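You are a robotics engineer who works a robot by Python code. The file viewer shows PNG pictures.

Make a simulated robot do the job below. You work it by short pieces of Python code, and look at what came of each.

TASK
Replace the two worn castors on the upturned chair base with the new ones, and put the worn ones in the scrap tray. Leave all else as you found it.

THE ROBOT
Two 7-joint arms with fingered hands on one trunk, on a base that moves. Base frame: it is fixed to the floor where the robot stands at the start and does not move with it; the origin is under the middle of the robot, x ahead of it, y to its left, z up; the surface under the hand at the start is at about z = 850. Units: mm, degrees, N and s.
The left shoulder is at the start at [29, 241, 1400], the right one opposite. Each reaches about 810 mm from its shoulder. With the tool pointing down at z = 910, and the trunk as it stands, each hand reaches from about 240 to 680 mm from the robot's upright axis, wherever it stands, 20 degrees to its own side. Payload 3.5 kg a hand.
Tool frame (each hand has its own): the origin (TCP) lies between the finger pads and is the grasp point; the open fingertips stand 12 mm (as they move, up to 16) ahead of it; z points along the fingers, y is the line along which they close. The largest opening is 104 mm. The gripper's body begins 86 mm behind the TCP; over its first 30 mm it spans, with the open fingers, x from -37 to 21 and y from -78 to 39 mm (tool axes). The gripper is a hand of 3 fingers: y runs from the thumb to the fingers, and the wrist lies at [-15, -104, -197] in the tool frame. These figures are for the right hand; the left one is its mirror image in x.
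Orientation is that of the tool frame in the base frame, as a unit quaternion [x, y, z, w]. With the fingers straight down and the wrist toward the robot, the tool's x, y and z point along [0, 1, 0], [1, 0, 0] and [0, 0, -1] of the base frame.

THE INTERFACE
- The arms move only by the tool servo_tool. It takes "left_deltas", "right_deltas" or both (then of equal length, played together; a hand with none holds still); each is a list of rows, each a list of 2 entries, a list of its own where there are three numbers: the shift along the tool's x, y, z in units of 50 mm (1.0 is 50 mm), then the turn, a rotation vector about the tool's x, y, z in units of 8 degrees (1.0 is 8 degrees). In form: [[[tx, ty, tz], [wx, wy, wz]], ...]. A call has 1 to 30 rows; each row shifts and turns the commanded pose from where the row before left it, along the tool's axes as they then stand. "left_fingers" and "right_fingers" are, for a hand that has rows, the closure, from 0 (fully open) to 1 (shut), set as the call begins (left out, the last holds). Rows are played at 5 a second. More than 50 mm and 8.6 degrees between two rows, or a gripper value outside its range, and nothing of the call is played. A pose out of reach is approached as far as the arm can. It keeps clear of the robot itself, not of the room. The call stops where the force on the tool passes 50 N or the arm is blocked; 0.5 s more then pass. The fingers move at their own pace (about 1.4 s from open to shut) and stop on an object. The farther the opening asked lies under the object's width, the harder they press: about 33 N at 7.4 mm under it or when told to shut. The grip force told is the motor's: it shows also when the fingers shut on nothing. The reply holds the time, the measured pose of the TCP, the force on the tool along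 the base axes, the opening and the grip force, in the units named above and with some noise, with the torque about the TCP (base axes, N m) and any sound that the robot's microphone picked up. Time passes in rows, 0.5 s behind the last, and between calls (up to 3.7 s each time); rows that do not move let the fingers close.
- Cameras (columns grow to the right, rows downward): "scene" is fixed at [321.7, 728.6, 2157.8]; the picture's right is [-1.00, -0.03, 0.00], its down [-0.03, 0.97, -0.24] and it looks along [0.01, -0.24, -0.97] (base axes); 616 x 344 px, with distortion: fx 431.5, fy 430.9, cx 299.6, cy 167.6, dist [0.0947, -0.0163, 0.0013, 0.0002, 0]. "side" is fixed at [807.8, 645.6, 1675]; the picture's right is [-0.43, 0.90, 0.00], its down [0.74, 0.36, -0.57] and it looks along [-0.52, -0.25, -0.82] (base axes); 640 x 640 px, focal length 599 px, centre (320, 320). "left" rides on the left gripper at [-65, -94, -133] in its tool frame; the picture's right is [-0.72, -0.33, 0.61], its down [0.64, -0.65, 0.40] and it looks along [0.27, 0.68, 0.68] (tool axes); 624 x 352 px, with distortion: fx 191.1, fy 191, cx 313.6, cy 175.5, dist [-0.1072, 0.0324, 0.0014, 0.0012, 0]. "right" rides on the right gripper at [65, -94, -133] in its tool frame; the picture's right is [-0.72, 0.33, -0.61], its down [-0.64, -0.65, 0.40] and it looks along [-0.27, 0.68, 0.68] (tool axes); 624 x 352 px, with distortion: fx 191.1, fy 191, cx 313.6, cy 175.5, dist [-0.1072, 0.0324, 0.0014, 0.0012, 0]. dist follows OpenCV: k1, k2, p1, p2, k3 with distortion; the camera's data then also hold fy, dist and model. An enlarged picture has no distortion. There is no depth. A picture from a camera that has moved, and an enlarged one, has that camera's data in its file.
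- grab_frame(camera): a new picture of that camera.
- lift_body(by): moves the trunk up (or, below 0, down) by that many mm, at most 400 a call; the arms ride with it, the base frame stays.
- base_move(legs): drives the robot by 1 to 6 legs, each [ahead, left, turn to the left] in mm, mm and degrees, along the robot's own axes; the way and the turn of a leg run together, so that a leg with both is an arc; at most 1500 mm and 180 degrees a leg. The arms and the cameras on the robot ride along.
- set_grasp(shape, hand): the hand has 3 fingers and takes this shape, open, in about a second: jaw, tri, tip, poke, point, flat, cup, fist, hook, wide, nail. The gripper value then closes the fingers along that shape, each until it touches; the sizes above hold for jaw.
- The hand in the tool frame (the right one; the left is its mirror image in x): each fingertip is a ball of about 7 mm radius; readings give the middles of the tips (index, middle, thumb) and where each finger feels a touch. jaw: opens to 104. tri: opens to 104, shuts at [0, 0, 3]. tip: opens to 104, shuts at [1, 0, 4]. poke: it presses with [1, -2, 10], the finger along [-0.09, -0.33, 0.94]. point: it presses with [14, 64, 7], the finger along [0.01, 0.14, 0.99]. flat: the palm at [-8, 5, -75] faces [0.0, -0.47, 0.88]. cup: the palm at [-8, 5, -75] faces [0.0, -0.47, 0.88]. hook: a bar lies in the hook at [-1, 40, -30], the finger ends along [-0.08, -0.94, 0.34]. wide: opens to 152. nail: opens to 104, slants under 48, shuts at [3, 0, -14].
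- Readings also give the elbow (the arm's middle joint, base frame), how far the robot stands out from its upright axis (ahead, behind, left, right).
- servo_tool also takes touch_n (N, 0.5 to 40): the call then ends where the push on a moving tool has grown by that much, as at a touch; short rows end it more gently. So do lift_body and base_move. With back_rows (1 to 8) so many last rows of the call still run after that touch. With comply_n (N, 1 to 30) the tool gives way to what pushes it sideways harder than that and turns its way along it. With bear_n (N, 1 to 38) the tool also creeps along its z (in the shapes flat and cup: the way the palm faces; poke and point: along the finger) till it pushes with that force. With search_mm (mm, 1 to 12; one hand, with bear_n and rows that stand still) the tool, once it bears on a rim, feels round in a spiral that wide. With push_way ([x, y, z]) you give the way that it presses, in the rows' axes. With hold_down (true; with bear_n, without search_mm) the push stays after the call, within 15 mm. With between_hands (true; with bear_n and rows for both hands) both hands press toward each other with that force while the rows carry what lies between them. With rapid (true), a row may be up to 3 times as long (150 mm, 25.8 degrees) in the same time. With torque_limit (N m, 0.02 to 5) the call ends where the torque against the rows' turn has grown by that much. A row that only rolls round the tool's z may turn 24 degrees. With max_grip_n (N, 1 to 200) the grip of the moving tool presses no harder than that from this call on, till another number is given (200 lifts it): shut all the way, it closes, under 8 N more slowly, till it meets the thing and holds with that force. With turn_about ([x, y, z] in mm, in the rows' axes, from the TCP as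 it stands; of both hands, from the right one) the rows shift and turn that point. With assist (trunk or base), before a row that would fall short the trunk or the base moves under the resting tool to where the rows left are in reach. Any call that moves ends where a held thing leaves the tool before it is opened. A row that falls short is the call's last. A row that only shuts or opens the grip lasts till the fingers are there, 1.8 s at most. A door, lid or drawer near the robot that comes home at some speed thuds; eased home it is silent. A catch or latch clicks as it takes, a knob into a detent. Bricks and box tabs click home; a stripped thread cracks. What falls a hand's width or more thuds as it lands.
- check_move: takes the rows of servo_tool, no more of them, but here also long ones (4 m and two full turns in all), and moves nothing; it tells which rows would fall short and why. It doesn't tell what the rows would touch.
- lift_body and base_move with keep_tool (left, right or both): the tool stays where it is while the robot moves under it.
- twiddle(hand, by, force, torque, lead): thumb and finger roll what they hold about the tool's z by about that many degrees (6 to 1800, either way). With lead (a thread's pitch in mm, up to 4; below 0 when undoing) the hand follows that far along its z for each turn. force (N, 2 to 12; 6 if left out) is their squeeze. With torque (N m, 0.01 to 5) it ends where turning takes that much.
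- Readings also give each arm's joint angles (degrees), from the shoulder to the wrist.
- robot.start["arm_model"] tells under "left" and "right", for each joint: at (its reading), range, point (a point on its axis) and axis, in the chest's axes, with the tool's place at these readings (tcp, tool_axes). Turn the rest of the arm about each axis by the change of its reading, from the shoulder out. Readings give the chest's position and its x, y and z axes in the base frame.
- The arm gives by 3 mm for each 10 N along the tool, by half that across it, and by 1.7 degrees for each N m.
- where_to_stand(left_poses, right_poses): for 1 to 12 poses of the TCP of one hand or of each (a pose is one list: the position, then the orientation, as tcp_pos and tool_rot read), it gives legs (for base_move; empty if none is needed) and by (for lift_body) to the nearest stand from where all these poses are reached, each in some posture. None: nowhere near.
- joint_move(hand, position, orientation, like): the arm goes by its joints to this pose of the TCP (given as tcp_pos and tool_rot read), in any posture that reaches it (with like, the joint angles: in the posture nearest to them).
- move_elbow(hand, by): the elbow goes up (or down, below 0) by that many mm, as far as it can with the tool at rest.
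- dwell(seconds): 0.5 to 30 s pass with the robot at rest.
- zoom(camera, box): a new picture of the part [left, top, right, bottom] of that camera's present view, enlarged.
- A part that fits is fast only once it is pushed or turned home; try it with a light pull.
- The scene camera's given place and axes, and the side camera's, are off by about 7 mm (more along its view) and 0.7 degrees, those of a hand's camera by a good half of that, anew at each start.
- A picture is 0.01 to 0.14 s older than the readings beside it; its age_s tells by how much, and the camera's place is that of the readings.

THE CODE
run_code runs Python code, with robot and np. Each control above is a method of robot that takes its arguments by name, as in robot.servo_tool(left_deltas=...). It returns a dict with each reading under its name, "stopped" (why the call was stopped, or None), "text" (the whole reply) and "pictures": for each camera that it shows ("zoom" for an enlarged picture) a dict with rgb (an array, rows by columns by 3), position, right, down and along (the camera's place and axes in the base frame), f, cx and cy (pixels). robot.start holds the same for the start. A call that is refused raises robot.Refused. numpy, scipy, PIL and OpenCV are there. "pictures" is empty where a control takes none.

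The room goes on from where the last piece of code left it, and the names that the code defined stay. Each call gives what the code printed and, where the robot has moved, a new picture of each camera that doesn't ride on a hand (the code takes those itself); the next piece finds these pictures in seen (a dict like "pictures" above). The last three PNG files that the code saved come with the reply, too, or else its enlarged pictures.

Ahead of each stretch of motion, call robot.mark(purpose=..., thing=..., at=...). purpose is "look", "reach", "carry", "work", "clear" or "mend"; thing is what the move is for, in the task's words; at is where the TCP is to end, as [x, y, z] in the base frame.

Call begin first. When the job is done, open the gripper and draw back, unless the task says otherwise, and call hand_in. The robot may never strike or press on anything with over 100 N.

Request:
begin()

```text
The code runs in /workdir/runs/start0.
time_s: 0.0
left_tcp_pos: [245.2, 328.0, 1023.0]
left_tool_rot: [0.707, 0.707, 0.0, 0.001]
left_wrist_force: [0.3, -0.1, -0.6]
left_ft_torque: [-0.01, -0.02, -0.01]
left_opening: 103.2
left_finger_force: 0.2
left_shape: jaw
left_fingertips: [[-5.2, 57.7, 2.4], [10.4, 58.9, 3.4], [-0.5, -59.3, 1.7]]
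left_joint angles: [-40.7, 23.5, 19.3, 143.8, 25.6, -66.9, 8.9]
left_elbow: [-132.9, 370.6, 1180.1]
right_tcp_pos: [410.7, 3.8, 954.5]
right_tool_rot: [0.708, 0.707, 0.0, -0.001]
right_wrist_force: [-0.5, -0.3, 0.8]
right_ft_torque: [0.01, 0.01, 0.0]
right_opening: 103.6
right_finger_force: 0.0
right_shape: jaw
right_fingertips: [[5.6, 58.9, 3.2], [-11.4, 58.6, 3.5], [-0.5, -58.9, 2.6]]
right_joint angles: [34.7, 11.1, -72.1, 94.4, -0.2, -82.7, 72.5]
right_elbow: [201.0, -272.8, 1152.7]
trunk travel left (down, up): [-495.0, 259.0]
robot x, y, heading: [0.4, 2.1, -0.0]
stands out: [486.0, 240.0, 436.0, 334.0]
chest position: [8.5, -0.7, 1400.9]
chest axes: [[0.9997, 0.0, -0.0241], [0.0, 1.0, 0.0], [0.0241, 0.0, 0.9997]]
at 0 s; pictures: scene, side
```

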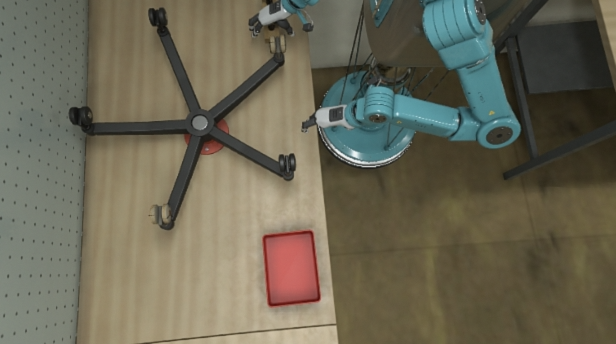

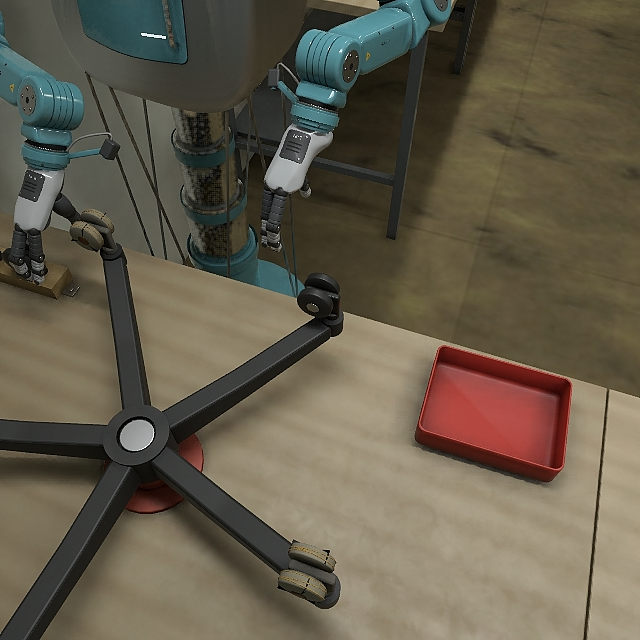

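```python
from PIL import Image
import cv2, json
print(robot.start.keys())
print(robot.start['arm_model'])
for k,v in robot.start['pictures'].items():
    print(k,{a:b for a,b in v.items() if a!='rgb'})
def save(p,name,sc=1):
    im=Image.fromarray(np.asarray(p['rgb']).astype(np.uint8))
    if sc!=1: im=im.resize((int(im.width*sc),int(im.height*sc)),Image.LANCZOS)
    im.save(name)
z=robot.zoom(camera='side',box=[0,180,160,340]); save(z['pictures']['zoom'],'z1.png')
print({a:b for a,b in z['pictures']['zoom'].items() if a!='rgb'}, z['pictures']['zoom']['rgb'].shape)
z=robot.zoom(camera='scene',box=[220,0,340,80]); save(z['pictures']['zoom'],'z2.png')
z=robot.grab_frame(camera='right'); save(z['pictures']['right'],'r.png',2)
```

```text
dict_keys(['stopped', 'text', 'time_s', 'left_tcp_pos', 'left_tool_rot', 'left_wrist_force', 'left_ft_torque', 'left_opening', 'left_finger_force', 'left_shape', 'left_fingertips', 'left_joint angles', 'left_elbow', 'right_tcp_pos', 'right_tool_rot', 'right_wrist_force', 'right_ft_torque', 'right_opening', 'right_finger_force', 'right_shape', 'right_fingertips', 'right_joint angles', 'right_elbow', 'trunk travel left (down, up)', 'robot x, y, heading', 'stands out', 'chest position', 'chest axes', 'pictures', 'arm_model'])
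{'left': {'at': [-40.67, 23.51, 19.33, 143.81, 25.59, -66.93, 8.91], 'range': [[-66.0, 170.0], [-23.0, 147.0], [-147.0, 147.0], [2.0, 144.0], [-164.0, 164.0], [-115.0, 115.0], [-172.0, 172.0]], 'point': [[20.0, 173.5, 0.0], [20.0, 240.5, 0.0], [-34.1, 276.6, -62.9], [-137.2, 369.6, -224.5], [-43.6, 370.7, -225.3], [137.3, 343.6, -176.6], [171.5, 343.6, -219.7]], 'axis': [[0.0, -1.0, 0.0], [0.7584, 0.0, -0.6518], [0.5976, -0.399, 0.6954], [0.0057, -0.8652, -0.5013], [-0.9557, 0.1428, -0.2573], [-0.1219, -0.9879, -0.0954], [-0.6209, 0.001, 0.7839]], 'slides': [False, False, False, False, False, False, False], 'tcp': [246.5, 328.3, -371.3], 'tool_axes': [[0.0006, 1.0, -0.0008], [0.9997, -0.0005, 0.0241], [0.0241, -0.0008, -0.9997]]}, 'right': {'at': [34.66, 11.09, -72.14, 94.35, -0.17, -82.67, 72.5], 'range': [[-66.0, 170.0], [-23.0, 147.0], [-147.0, 147.0], [2.0, 144.0], [-164.0, 164.0], [-115.0, 115.0], [-172.0, 172.0]], 'point': [[20.0, -173.5, 0.0], [20.0, -240.5, 0.0], [70.5, -257.9, -73.0], [198.6, -271.7, -242.8], [243.2, -190.9, -258.3], [302.4, -11.8, -242.2], [336.6, -11.8, -285.3]], 'axis': [[0.0, -1.0, 0.0], [-0.8225, 0.0, -0.5687], [0.5581, -0.1923, -0.8072], [0.7494, -0.3009, 0.5898], [0.3129, 0.946, 0.085], [0.7477, -0.3006, 0.5922], [0.6208, -0.0001, -0.7839]], 'slides': [False, False, False, False, False, False, False], 'tcp': [411.6, 3.3, -436.8], 'tool_axes': [[-0.0002, 1.0, -0.0002], [0.9997, 0.0002, 0.024], [0.024, -0.0002, -0.9997]]}}
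scene {'position': array([ 321.7,  728.6, 2157.8]), 'right': array([-0.9996, -0.0266,  0.    ]), 'down': array([-0.0258,  0.9695, -0.2436]), 'along': array([ 0.0065, -0.2435, -0.9699]), 'f': 431.5, 'cx': 299.6, 'cy': 167.6, 'fy': 430.9, 'dist': array([ 0.0947, -0.0163,  0.0013,  0.0002,  0.    ]), 'model': 'radial', 'age_s': 0.1}
right {'position': array([ 314.3,   66.7, 1086.6]), 'right': array([ 0.3274, -0.7198,  0.6121]), 'down': array([-0.6534, -0.6405, -0.4036]), 'along': array([ 0.6827, -0.2678, -0.68  ]), 'f': 191.1, 'cx': 313.6, 'cy': 175.5, 'fy': 191.0, 'dist': array([-0.1072,  0.0324,  0.0014,  0.0012,  0.    ]), 'model': 'radial', 'age_s': 0.094}
left {'position': array([ 152.6,  262.3, 1156.4]), 'right': array([-0.3266, -0.7196, -0.6129]), 'down': array([-0.6519,  0.641 , -0.4052]), 'along': array([ 0.6844,  0.2673, -0.6784]), 'f': 191.1, 'cx': 313.6, 'cy': 175.5, 'fy': 191.0, 'dist': array([-0.1072,  0.0324,  0.0014,  0.0012,  0.    ]), 'model': 'radial', 'age_s': 0.083}
side {'position': array([ 807.8,  645.6, 1675. ]), 'right': array([-0.4344,  0.9007,  0.    ]), 'down': array([ 0.7373,  0.3556, -0.5743]), 'along': array([-0.5173, -0.2495, -0.8186]), 'f': 599.1, 'cx': 320.0, 'cy': 320.0, 'age_s': 0.109}
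{'position': array([ 807.8,  645.6, 1675. ]), 'right': array([-0.4344,  0.9007,  0.    ]), 'down': array([ 0.7373,  0.3556, -0.5743]), 'along': array([-0.5173, -0.2495, -0.8186]), 'f': 2396.4, 'cx': 1280.0, 'cy': 560.0, 'age_s': 0.109} (640, 640, 3)
at 0 s; pictures: z1.png, z2.png, r.png
```

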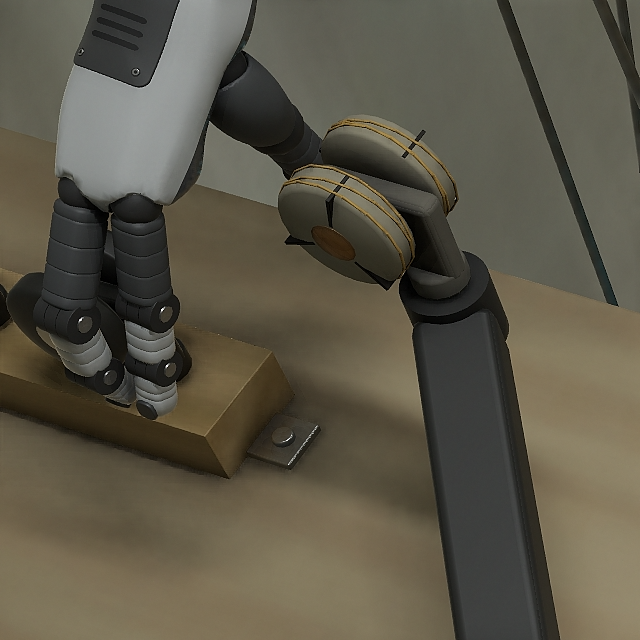

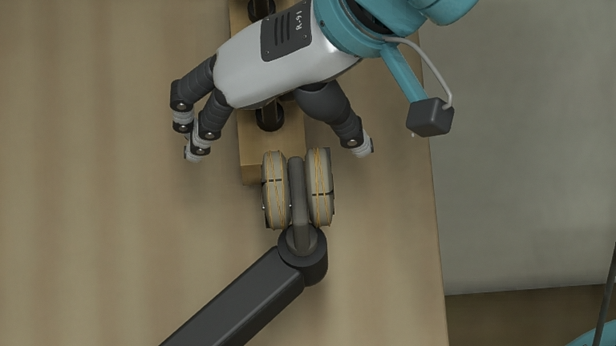

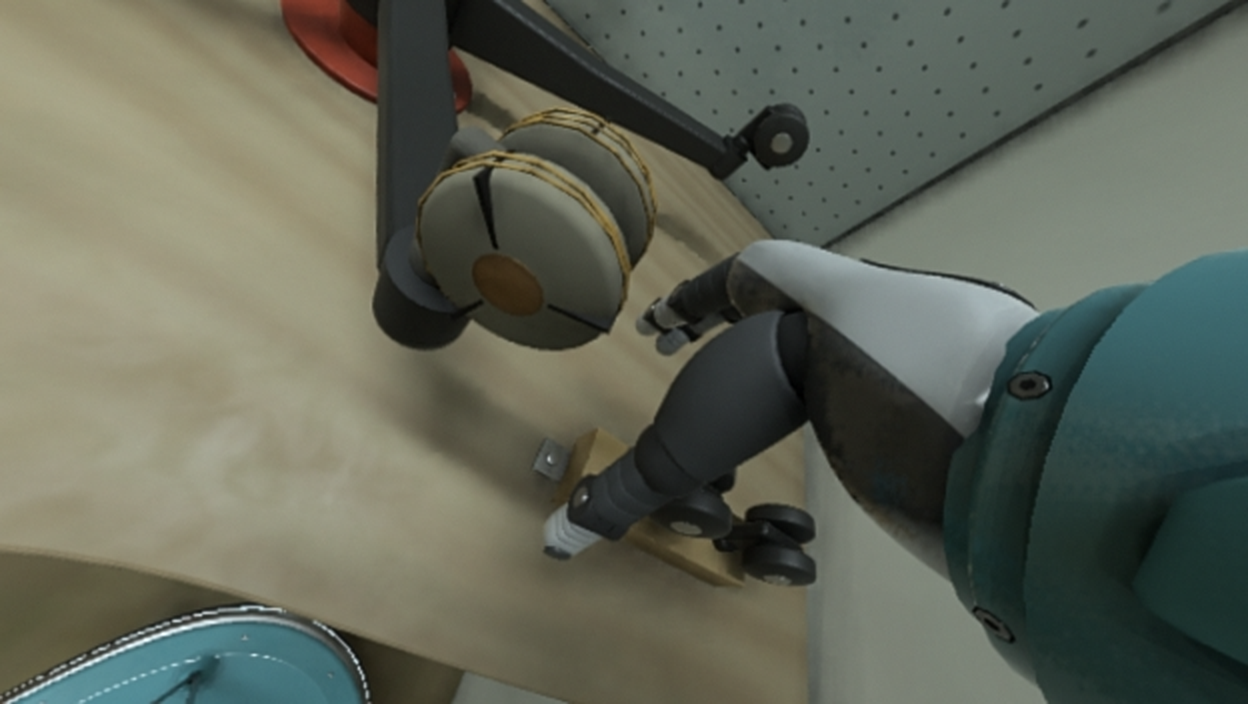

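```python
Z={}
def zm(cam,box,name):
    z=robot.zoom(camera=cam,box=box); p=z['pictures']['zoom']; Z[name]=p; save(p,name+'.png'); return p
zm('side',[255,520,365,630],'sB')
zm('side',[270,255,370,355],'sC')
zm('side',[80,380,220,520],'sH')
```

```text
at 0 s; pictures: sB.png, sC.png, sH.png
```

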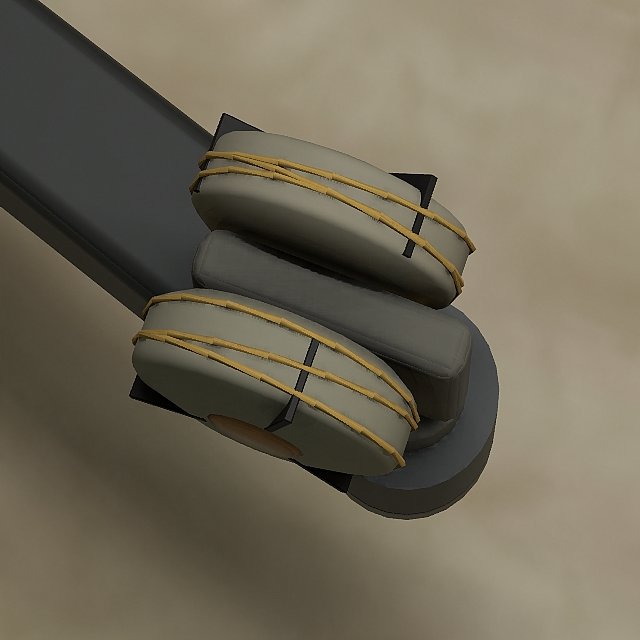

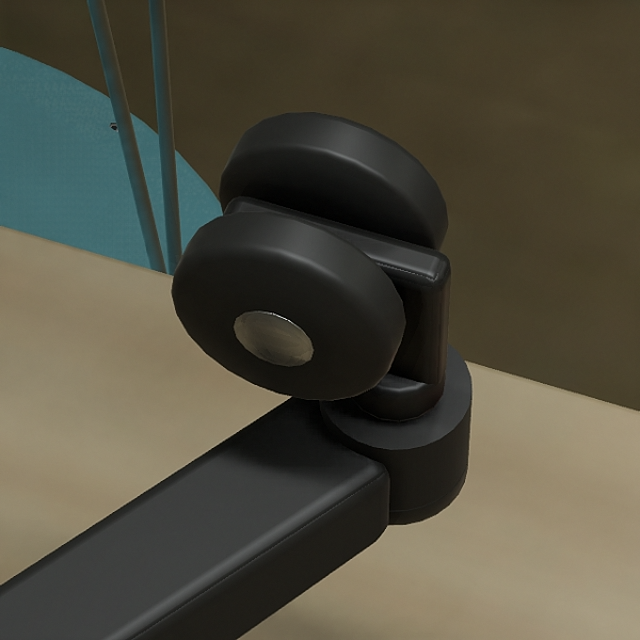

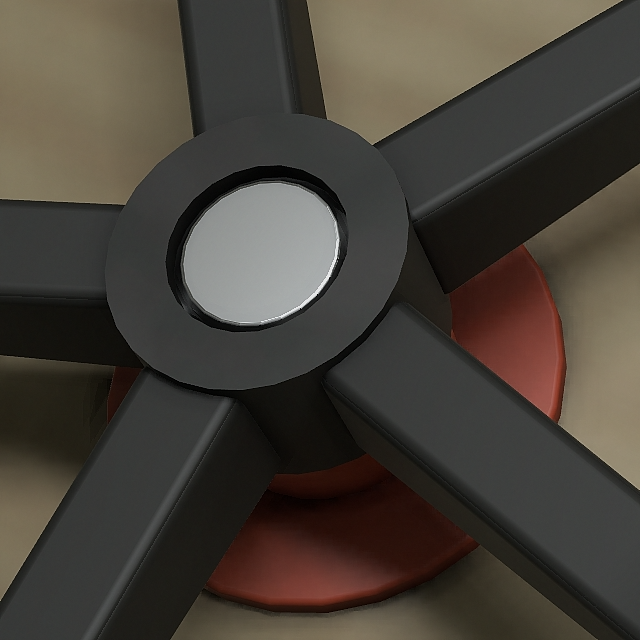

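```python
zm('scene',[115,185,215,241],'cB')
zm('scene',[240,135,340,191],'cC')
z=robot.grab_frame(camera='left'); save(z['pictures']['left'],'l.png',2); Z['l0']=z['pictures']['left']
```

```text
at 0 s; pictures: cB.png, cC.png, l.png
```

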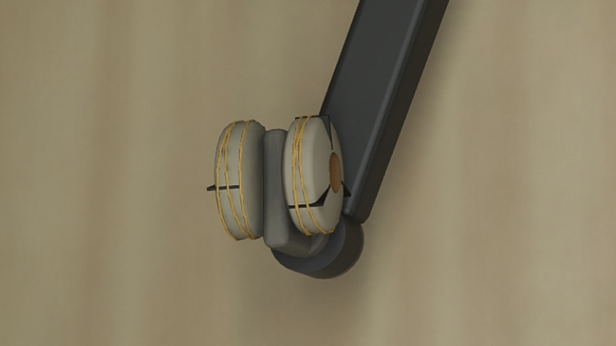

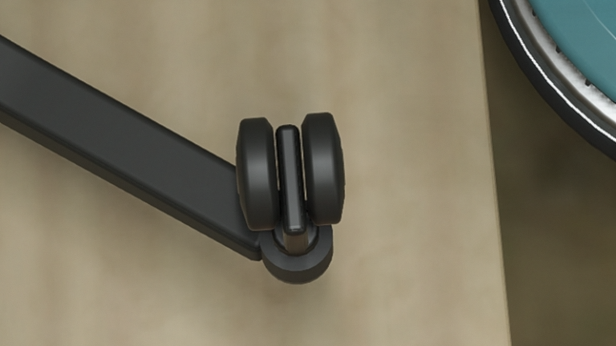

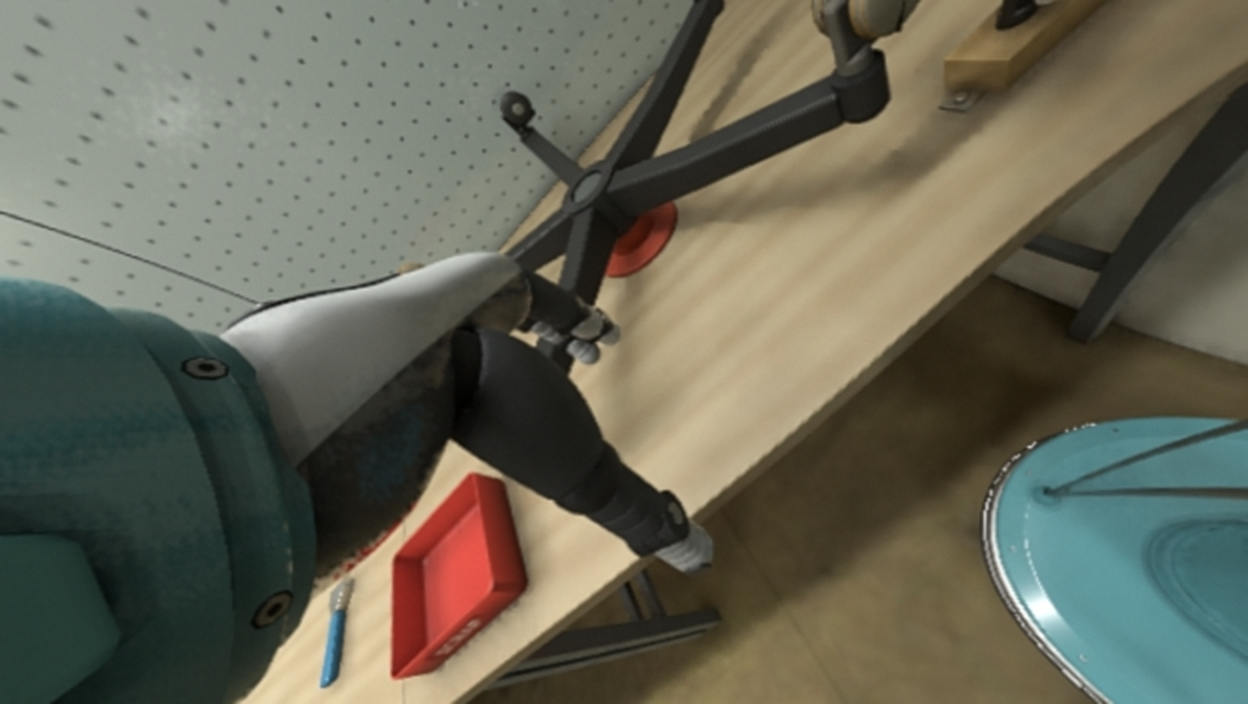

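```python
zm('left',[130,225,300,352],'lT')
zm('left',[380,0,560,100],'lA')
zm('right',[250,200,430,310],'rN')
```

```text
at 0 s; pictures: lT.png, lA.png, rN.png
```

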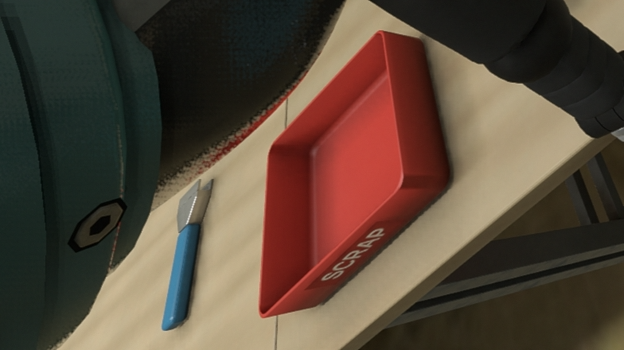

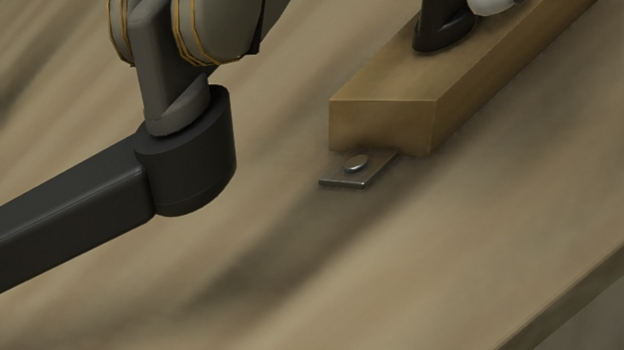

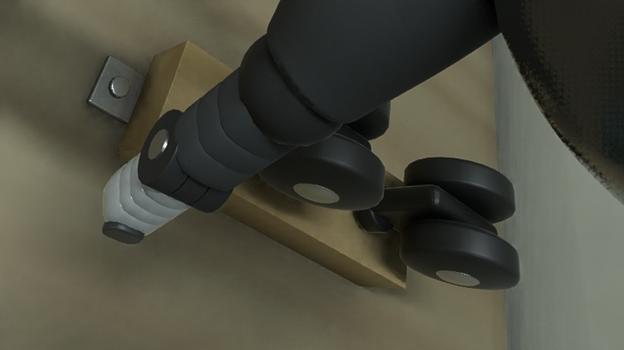

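```python
from scipy.spatial.transform import Rotation as Rot
np.set_printoptions(precision=2,suppress=True)
def ray(p,u,v):
    fx=p['f']; fy=p.get('fy',fx)
    if p.get('dist') is not None and np.any(np.asarray(p['dist'])!=0):
        K=np.array([[fx,0,p['cx']],[0,fy,p['cy']],[0,0,1]])
        x,y=cv2.undistortPointsIter(np.array([[[u,v]]],float),K,np.asarray(p['dist'],float),None,None,(3,100,1e-9))[0,0]
    else: x=(u-p['cx'])/fx; y=(v-p['cy'])/fy
    d=x*np.asarray(p['right'])+y*np.asarray(p['down'])+np.asarray(p['along'])
    return np.asarray(p['position'],float), d/np.linalg.norm(d)
def proj(p,X):
    X=np.atleast_2d(np.asarray(X,float))-np.asarray(p['position'])
    M=np.array([p['right'],p['down'],p['along']]).T
    c=np.linalg.solve(M,X.T).T
    x=c[:,0]/c[:,2]; y=c[:,1]/c[:,2]
    if p.get('dist') is not None:
        k1,k2,p1,p2,k3=p['dist']; r2=x*x+y*y; s=1+k1*r2+k2*r2**2+k3*r2**3
        x,y=x*s+2*p1*x*y+p2*(r2+2*x*x), y*s+p1*(r2+2*y*y)+2*p2*x*y
    return np.stack([x*p['f']+p['cx'],y*p.get('fy',p['f'])+p['cy']],1)
def atz(p,u,v,z):
    o,d=ray(p,u,v); return o+d*(z-o[2])/d[2]
def tri(*obs):
    A=np.zeros((3,3)); b=np.zeros(3); R=[]
    for p,u,v in obs:
        o,d=ray(p,u,v); M=np.eye(3)-np.outer(d,d); A+=M; b+=M@o; R.append((o,M))
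    X=np.linalg.solve(A,b)
    return X,np.array([np.linalg.norm(M@(X-o)) for o,M in R])
zm('side',[40,190,146,296],'sA')
zm('scene',[230,20,330,76],'cA')
zm('right',[170,40,350,190],'rA')
for k,p in Z.items(): print(k,p['rgb'].shape,{a:b for a,b in p.items() if a in('f','cx','cy','fy','dist','position','along')})
```

```text
sB (640, 640, 3) {'position': array([ 807.8,  645.6, 1675. ]), 'along': array([-0.52, -0.25, -0.82]), 'f': 3485.7, 'cx': 378.2, 'cy': -1163.6}
sC (640, 640, 3) {'position': array([ 807.8,  645.6, 1675. ]), 'along': array([-0.52, -0.25, -0.82]), 'f': 3834.2, 'cx': 320.0, 'cy': 416.0}
sH (640, 640, 3) {'position': array([ 807.8,  645.6, 1675. ]), 'along': array([-0.52, -0.25, -0.82]), 'f': 2738.7, 'cx': 1097.1, 'cy': -274.3}
cB (346, 616, 3) {'position': array([ 321.7,  728.6, 2157.8]), 'along': array([ 0.01, -0.24, -0.97]), 'f': 2674.5, 'cx': 1131.4, 'cy': -105.7}
cC (346, 616, 3) {'position': array([ 321.7,  728.6, 2157.8]), 'along': array([ 0.01, -0.24, -0.97]), 'f': 2663.3, 'cx': 367.0, 'cy': 201.5}
l0 (352, 624, 3) {'position': array([ 152.6,  262.3, 1156.4]), 'along': array([ 0.68,  0.27, -0.68]), 'f': 191.1, 'cx': 313.6, 'cy': 175.5, 'fy': 191.0, 'dist': array([-0.11,  0.03,  0.  ,  0.  ,  0.  ])}
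lT (350, 624, 3) {'position': array([ 152.6,  262.3, 1156.4]), 'along': array([ 0.68,  0.27, -0.68]), 'f': 469.9, 'cx': 577.0, 'cy': -122.7}
lA (350, 624, 3) {'position': array([ 152.6,  262.3, 1156.4]), 'along': array([ 0.68,  0.27, -0.68]), 'f': 580.6, 'cx': -197.4, 'cy': 586.5}
rN (350, 624, 3) {'position': array([ 314.3,   66.7, 1086.6]), 'along': array([ 0.68, -0.27, -0.68]), 'f': 557.9, 'cx': 228.0, 'cy': -71.9}
sA (640, 640, 3) {'position': array([ 807.8,  645.6, 1675. ]), 'along': array([-0.52, -0.25, -0.82]), 'f': 3617.2, 'cx': 1690.6, 'cy': 784.9}
cA (346, 616, 3) {'position': array([ 321.7,  728.6, 2157.8]), 'along': array([ 0.01, -0.24, -0.97]), 'f': 2672.1, 'cx': 428.5, 'cy': 908.7}
rA (350, 624, 3) {'position': array([ 314.3,   66.7, 1086.6]), 'along': array([ 0.68, -0.27, -0.68]), 'f': 407.3, 'cx': 439.2, 'cy': 317.7}
at 0 s; pictures: sA.png, cA.png, rA.png
```

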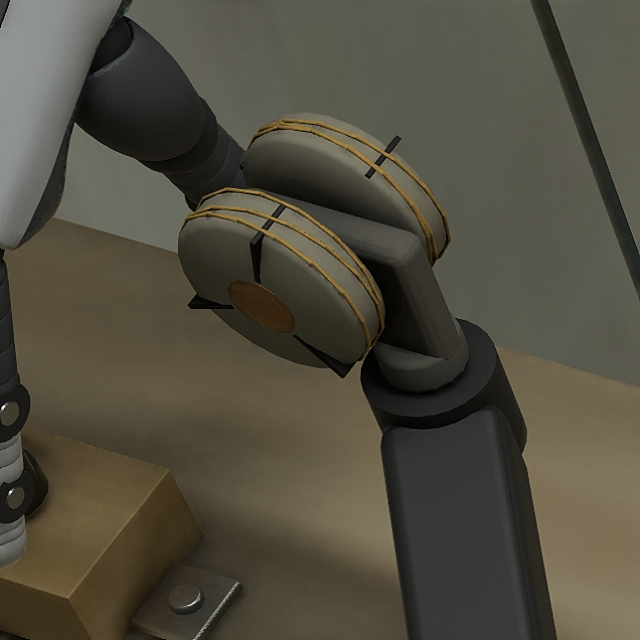

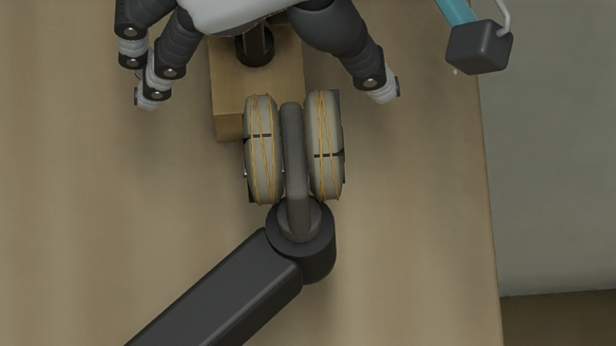

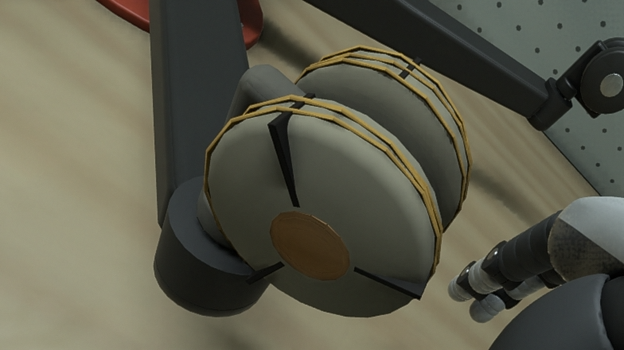

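```python
zm('scene',[160,100,240,145],'cH')
S0=robot.start['pictures']
print('hub',tri((Z['sH'],260,253),(S0['scene'],200,122)))
print('A boss',tri((Z['sA'],429,370),(Z['cA'],300,224)))
print('A boss',tri((Z['sA'],429,370),(Z['cA'],300,224),(Z['lA'],185,122),(Z['rA'],222,230)))
print('A boss hands',tri((Z['lA'],185,122),(Z['rA'],222,230)))
print('C boss',tri((Z['sC'],396,392),(Z['cC'],296,240)))
print('B boss',tri((Z['sB'],410,395),(Z['cB'],309,235)))
print('block corner',tri((Z['sA'],168,468),(Z['lA'],436,100),(Z['rA'],0,0))[0]*0, tri((Z['sA'],168,468),(Z['lA'],436,100)),tri((Z['sA'],72,597),(Z['lA'],330,100),(Z['cA'],215,114),(Z['rN'],187,41)))
print('screw',tri((Z['sA'],185,597),(Z['lA'],357,162),(Z['rN'],119,87)),tri((Z['lA'],357,162),(Z['rN'],119,87)))
```

```text
hub (array([622.95, 299.41, 967.51]), array([1.18, 1.18]))
A boss (array([400.27,  99.  , 993.88]), array([0.28, 0.28]))
A boss (array([393.75,  91.61, 978.19]), array([4.47, 7.48, 5.32, 5.81]))
A boss hands (array([386.36,  94.73, 980.45]), array([2.49, 2.49]))
C boss (array([361.27, 451.27, 988.73]), array([2.51, 2.51]))
B boss (array([685.24, 595.27, 985.88]), array([2.4, 2.4]))
block corner [0. 0. 0.] (array([395.63, -33.9 , 878.36]), array([3.54, 3.54])) (array([448.76, -25.27, 879.98]), array([5.5 , 5.6 , 6.8 , 3.59]))
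screw (array([420.19, -14.54, 857.68]), array([4.69, 4.04, 4.45])) (array([420.96, -13.59, 854.54]), array([3.48, 3.48]))
at 0 s; pictures: cH.png
```

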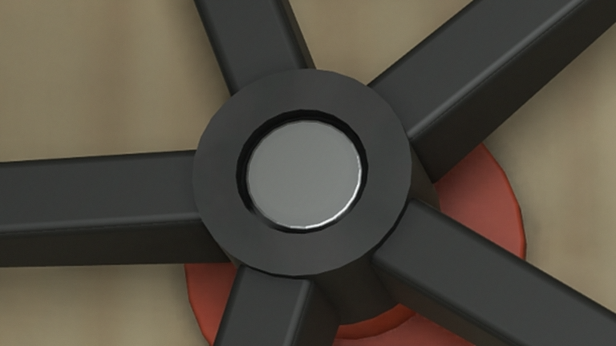

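```python
from PIL import ImageDraw
def pose(r,h): return np.array(r[h+'_tcp_pos'],float), Rot.from_quat(r[h+'_tool_rot'])
def tips(r,h):
    p,R=pose(r,h); return p+R.apply(np.array(r[h+'_fingertips'],float))
st=robot.start
def over(p,pts=(),curves=(),name=None,sc=1,rad=None):
    im=Image.fromarray(np.asarray(p['rgb']).astype(np.uint8))
    if sc!=1: im=im.resize((int(im.width*sc),int(im.height*sc)),Image.BICUBIC)
    d=ImageDraw.Draw(im)
    for X in pts:
        u,v=(proj(p,X)[0]+0.5)*sc-0.5
        d.line([u-3,v,u+3,v],fill=(0,255,0)); d.line([u,v-3,u,v+3],fill=(0,255,0))
        if rad:
            rr=rad*p['f']/np.dot(np.asarray(X)-p['position'],p['along'])*sc
            d.ellipse([u-rr,v-rr,u+rr,v+rr],outline=(0,255,0))
    for c in curves:
        uv=(proj(p,c)+0.5)*sc-0.5
        d.line([tuple(q) for q in uv],fill=(0,255,255))
    if name: im.save(name)
    return im
def box_at(cam,X,half,p=None):
    p=p or S0[cam]; u,v=proj(p,X)[0]; H,W=p['rgb'].shape[:2]; hx=half; hy=half*H/W
    l=min(max(u-hx,0),W-2*hx); t=min(max(v-hy,0),H-2*hy)
    return [int(round(l)),int(round(t)),int(round(l+2*hx)),int(round(t+2*hy))]
TL=tips(st,'left'); TR=tips(st,'right'); print(TL,TR)
zm('side',box_at('side',TL.mean(0),53),'sL'); zm('scene',box_at('scene',TL.mean(0),51),'cL'); zm('side',box_at('side',TR.mean(0),53),'sR')
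zm('left',[240,130,400,300],'lF'); zm('right',[250,130,400,300],'rF')
def grid(ims,name,cols=2):
    w=max(i.width for i in ims); h=max(i.height for i in ims); rows=(len(ims)+cols-1)//cols
    G=Image.new('RGB',(w*cols,h*rows))
    for k,i in enumerate(ims): G.paste(i,((k%cols)*w,(k//cols)*h))
    G.save(name)
grid([over(Z['sL'],TL,rad=7),over(Z['sR'],TR,rad=7)],'g1.png')
grid([over(Z['cL'],TL,rad=7,sc=2),over(Z['cA'],TR,rad=7,sc=2)],'g2.png',1)
grid([over(Z['lF'],TL,rad=7,sc=2),over(Z['rF'],TR,rad=7,sc=2)],'g3.png')
print(Z['lF']['rgb'].shape,Z['rF']['rgb'].shape)
```

```text
[[ 302.9   322.8  1020.69]
 [ 304.1   338.4  1019.67]
 [ 185.9   327.5  1021.22]] [[469.6    9.32 951.22]
 [469.28  -7.68 950.9 ]
 [351.8    3.39 951.98]]
(350, 624, 3) (350, 624, 3)
at 0 s; pictures: rF.png, g1.png, g2.png
```

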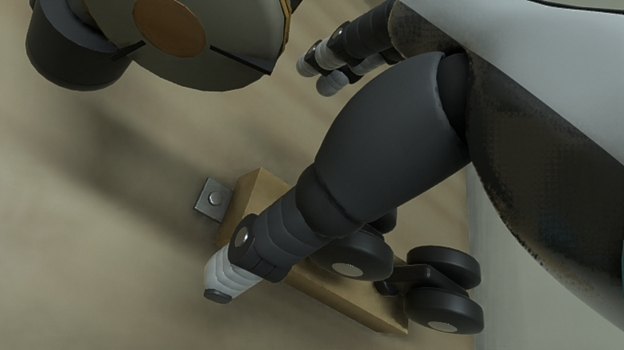

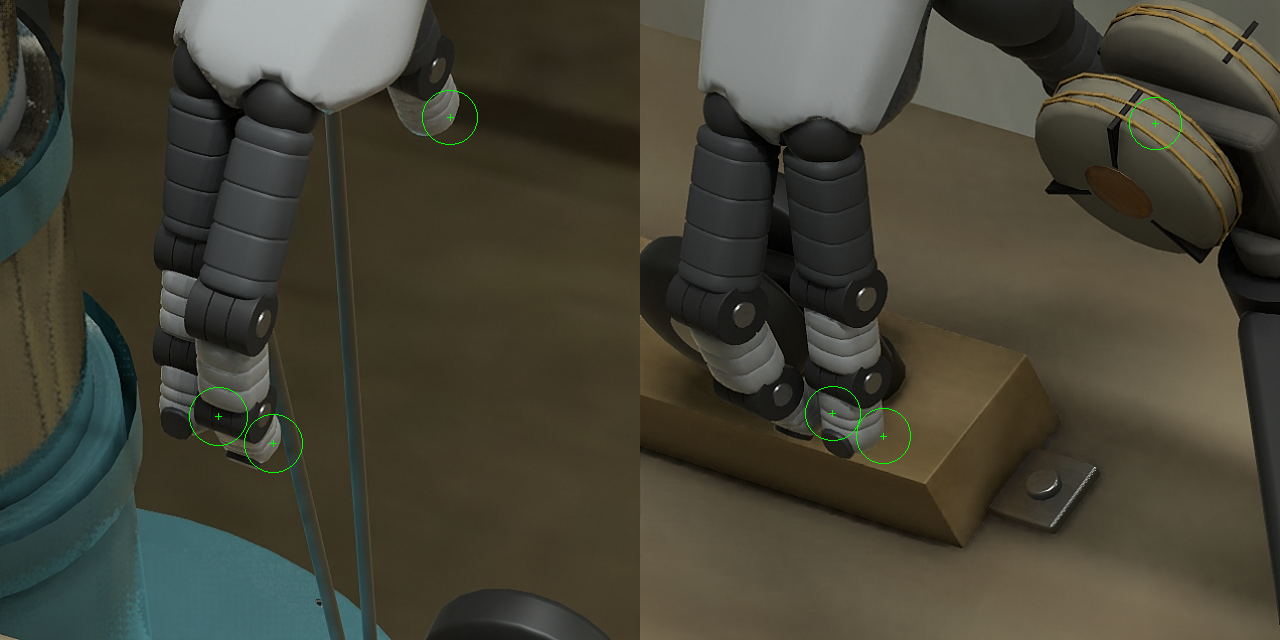

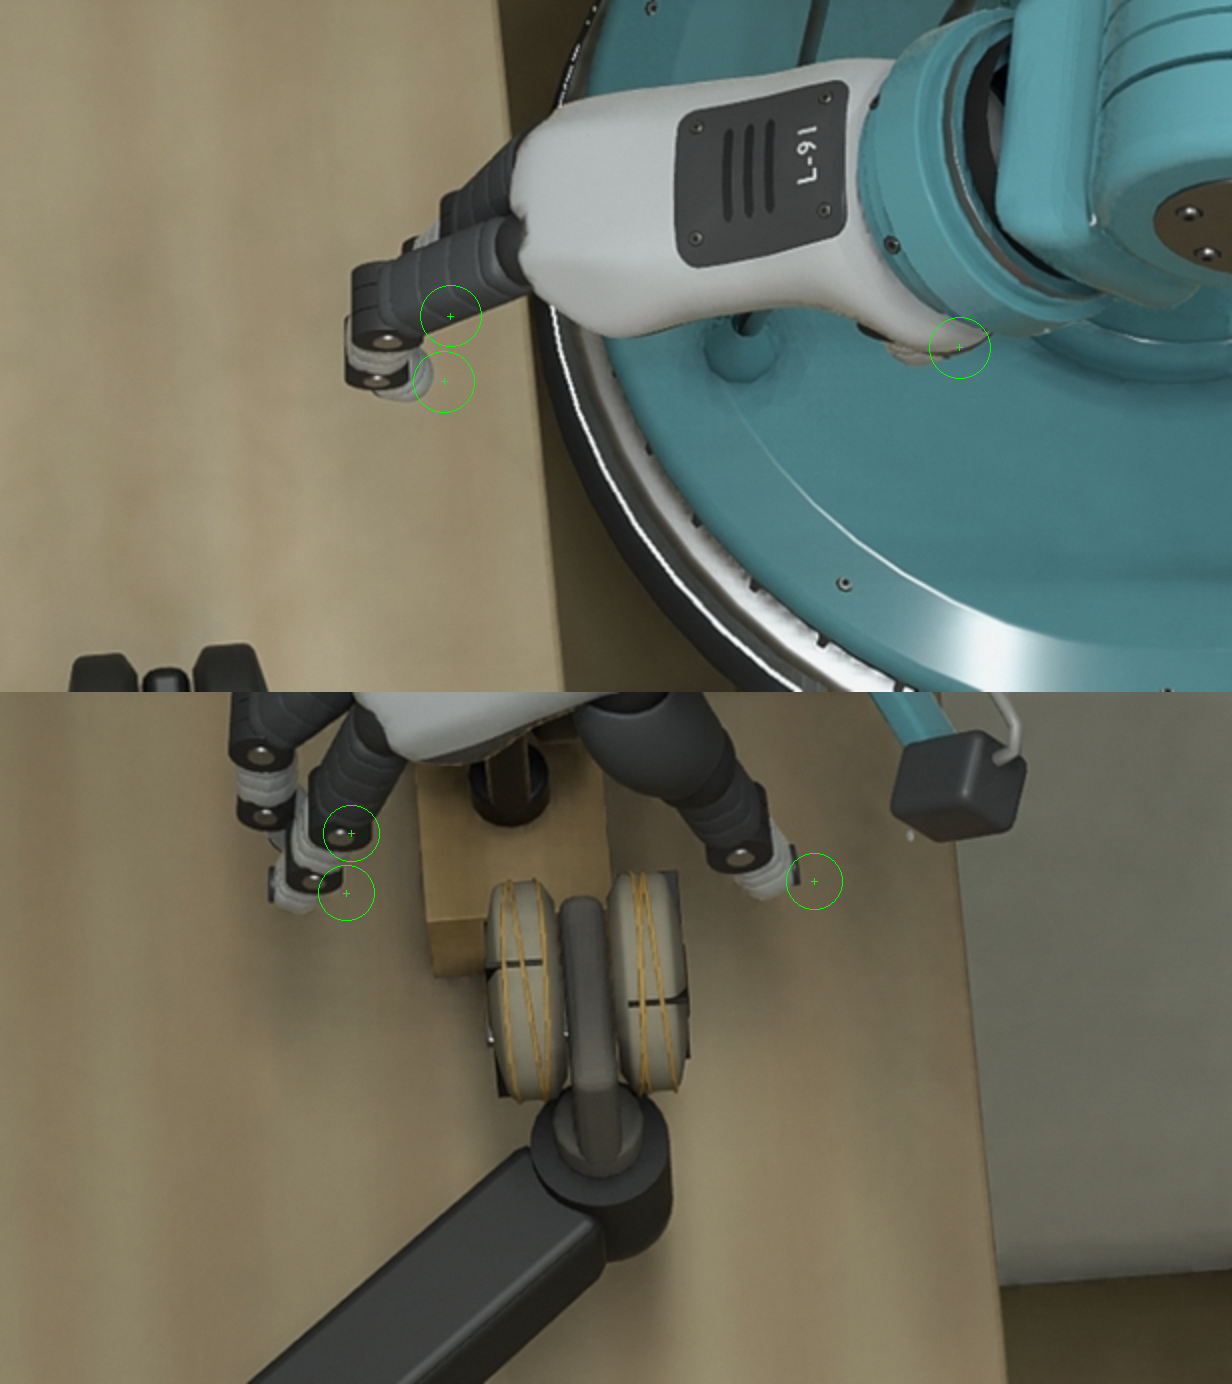

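View /workdir/runs/start0/g3.png

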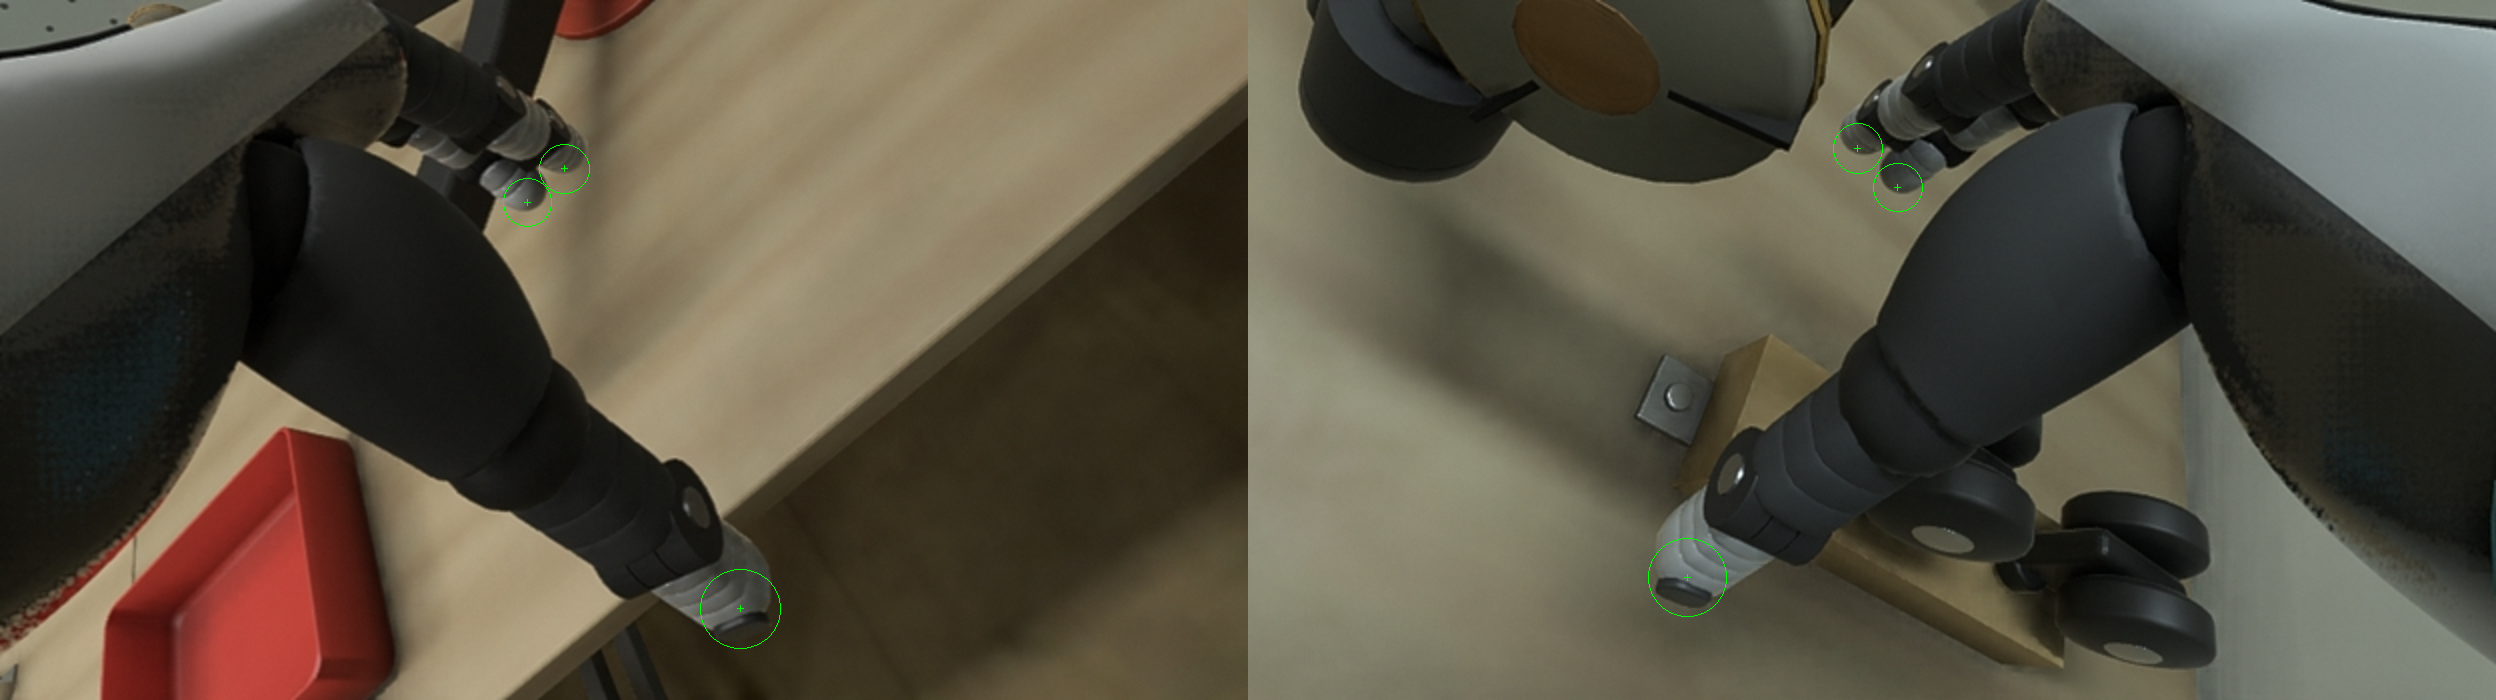

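```python
zm('side',[400,330,590,520],'sT')
zm('scene',[215,222,375,312],'cT')
zm('left',[220,20,380,150],'lH')
```

```text
at 0 s; pictures: sT.png, cT.png, lH.png
```

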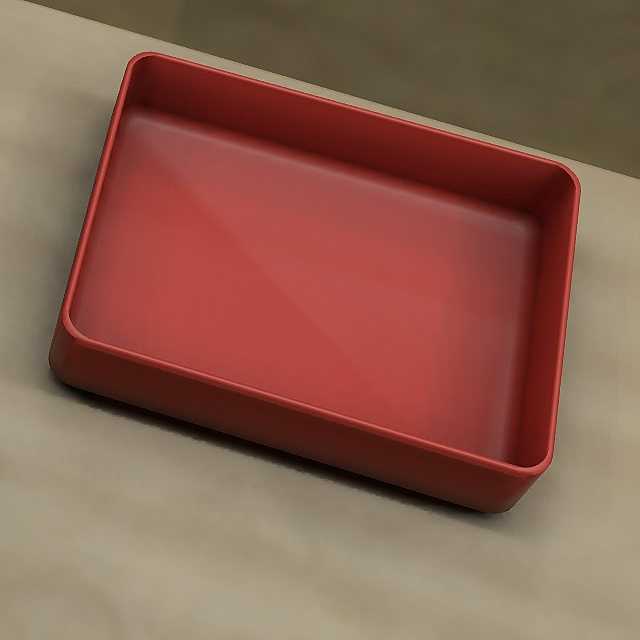

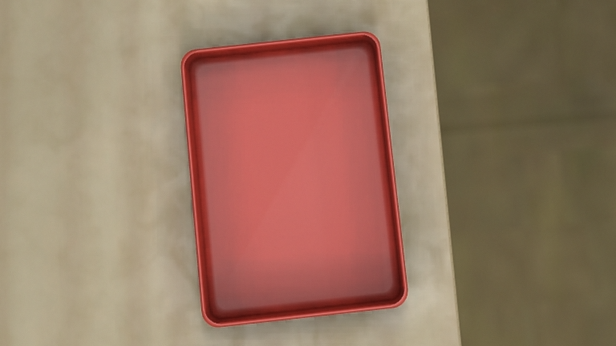

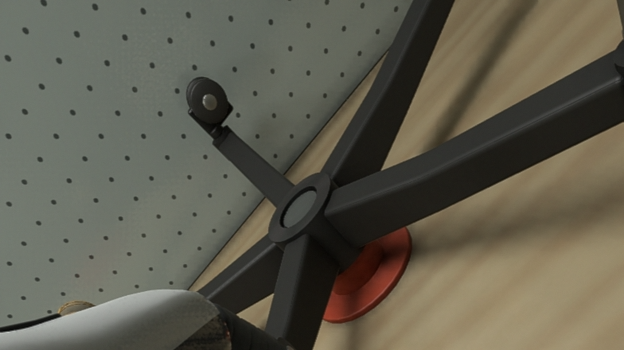

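```python
from scipy.optimize import least_squares
CAMOF={'s':'side','c':'scene','l':'left','r':'right'}
CORR={c:np.zeros(6) for c in CAMOF.values()}   # camera-frame shift (mm), rotation (deg)
def cor(p,cam,c=None):
    c=CORR[cam] if c is None else c
    M=np.array([p['right'],p['down'],p['along']],float).T
    U,_,Vt=np.linalg.svd(M); M=U@Vt
    q=dict(p); q['position']=np.asarray(p['position'])+M@c[:3]
    M2=M@Rot.from_rotvec(np.radians(c[3:])).as_matrix()
    q['right'],q['down'],q['along']=M2.T
    return q
def C(n): return cor(Z[n],CAMOF[n[0]])
known=[('sL',254,438,TL[1],4),('sL',182,410,TL[0],5),('sL',424,108,TL[2],4),('sR',212,427,TR[0],4),('sR',155,410,TR[1],5),
('cL',202,187.5,TL[1],2.5),('cL',457,170,TL[2],4),('cA',148,98,TR[0],2.5),('cA',384,91.5,TR[2],2.5),
('lF',280.5,77.5,TL[0],2),('lF',262,95.5,TL[1],2),('lF',369,299,TL[2],4),('rF',307,67.5,TR[0],2),('rF',327,87,TR[1],2),('rF',221,286,TR[2],4)]
ties={'hub':[('sH',260,253),('cH',304,175),('lH',299,208)],
'A':[('sA',429,370),('cA',300,224),('lA',185,122,4),('rA',222,230,6)],
'C':[('sC',396,392),('cC',296,240)],'B':[('sB',410,395,4),('cB',309,235,3)],
'P1':[('sA',72,597),('lA',330,100),('cA',213.5,114),('rN',187,41)],
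'P2':[('sA',168,468),('lA',436,100)],
'scr':[('sA',185,597),('lA',357,162),('rN',119,87)],
'T1':[('sT',136,57),('cT',375,36),('lT',403,184)],'T2':[('sT',574,172),('cT',403,302),('lT',262,316)],
'T3':[('sT',543,468),('cT',208,323),('lT',270,148)],'T4':[('sT',67,333),('cT',186,55),('lT',381,32)]}
def BA(known,ties,extra=None):
    names=list(ties); cams=list(CORR)
    X0=np.array([tri(*[(C(o[0]),o[1],o[2]) for o in ties[n]])[0] for n in names])
    sig={'side':[4,4,7,.45,.45,.45],'scene':[4,4,7,.45,.45,.45],'left':[2.5,2.5,4,.27,.27,.27],'right':[2.5,2.5,4,.27,.27,.27]}
    def f(x):
        cc={c:x[6*i:6*i+6] for i,c in enumerate(cams)}; P=dict(zip(names,x[24:].reshape(-1,3))); r=[]
        cache={}
        def cam(n):
            if n not in cache: cache[n]=cor(Z[n],CAMOF[n[0]],cc[CAMOF[n[0]]])
            return cache[n]
        for c in cams: r+=list(cc[c]/sig[c])
        for n,u,v,X,s in known: r+=list((proj(cam(n),X)[0]-[u,v])/s)
        for k in names:
            for o in ties[k]: r+=list((proj(cam(o[0]),P[k])[0]-o[1:3])/(o[3] if len(o)>3 else 1.5))
        if extra: r+=extra(P)
        return np.array(r)
    s=least_squares(f,np.r_[np.concatenate([CORR[c] for c in cams]),X0.ravel()],loss='soft_l1')
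    for i,c in enumerate(cams): CORR[c]=s.x[6*i:6*i+6]
    P=dict(zip(names,s.x[24:].reshape(-1,3)))
    print('cost',s.cost,'n',len(s.fun),'max',np.abs(s.fun).max()); print(CORR)
    return P,s
def ex(P):
    zt=np.mean([P[k][2] for k in('T1','T2','T3','T4')])
    r=[(P[k][2]-zt)/.5 for k in('T1','T2','T3','T4')]+[(P['A'][2]-P['B'][2])/1,(P['A'][2]-P['C'][2])/1,(P['P1'][2]-P['P2'][2])/.3]
    d=[np.linalg.norm((P[k]-P['hub'])[:2]) for k in 'ABC']
    return r+[(d[0]-d[1])/1,(d[0]-d[2])/1]
P,s=BA(known,ties,ex)
for k,v in P.items(): print(k,v)
for k in 'ABC':
    d=P[k]-P['hub']; print(k,np.hypot(*d[:2]),np.degrees(np.arctan2(d[1],d[0])))
print(s.fun[24:])
```

```text
cost 24.91990461517672 n 127 max 3.874843176266508
{'side': array([ 5.73,  0.98,  4.87, -0.04, -0.01,  0.15]), 'scene': array([ 1.3 , -5.09, -1.95, -0.32,  0.35,  0.37]), 'left': array([ 0.26,  0.44, -1.87, -0.54,  0.04, -1.05]), 'right': array([-0.79,  2.65,  2.65, -0.21, -0.1 ,  0.02])}
hub [616.68 297.57 954.07]
A [389.04  93.66 977.95]
C [353.09 451.45 977.47]
B [680.91 596.26 977.87]
P1 [442.84 -19.9  883.97]
P2 [394.78 -25.43 884.  ]
scr [418.12 -10.86 860.29]
T1 [280.85 602.25 897.51]
T2 [256.89 793.64 897.72]
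T3 [397.12 811.36 897.92]
T4 [422.59 620.61 897.64]
A 305.60878198482567 -138.14680330138242
B 305.51944207886 77.86299507763096
C 305.2147606222022 149.72327382212023
[-1.58 -0.65  2.13 -0.34  0.47 -0.17  0.03  1.49  1.27  0.1  -0.19 -0.13
  0.43 -0.37  0.24 -0.53 -0.47 -0.69  0.58  1.08  0.48  0.26 -1.29 -0.59
 -0.08  0.09  0.11  0.35  0.11 -0.75  0.12 -0.02 -0.16 -0.56  0.35  0.33
 -0.52  0.13  0.89  1.62 -0.13  0.37  0.52 -0.31  0.62 -0.07 -0.35 -1.51
 -0.06 -0.17 -0.29  0.35 -0.54 -0.29  0.03 -0.27  0.2   1.17 -0.42 -0.18
  0.31  0.62  0.32 -0.48 -0.11 -0.13 -0.71  0.11  0.06  0.61  0.77 -1.
 -0.71 -0.28  0.01 -0.73 -0.46  0.92  0.57 -0.15 -0.82  0.47 -0.74  0.86
  1.03  0.43  0.11  1.18  0.09 -0.84 -0.94  1.03  0.52 -0.63 -0.37  0.05
  0.45 -0.12  0.08  0.47 -0.11  0.09  0.39]
at 0 s; pictures: none, as the robot has not moved
```

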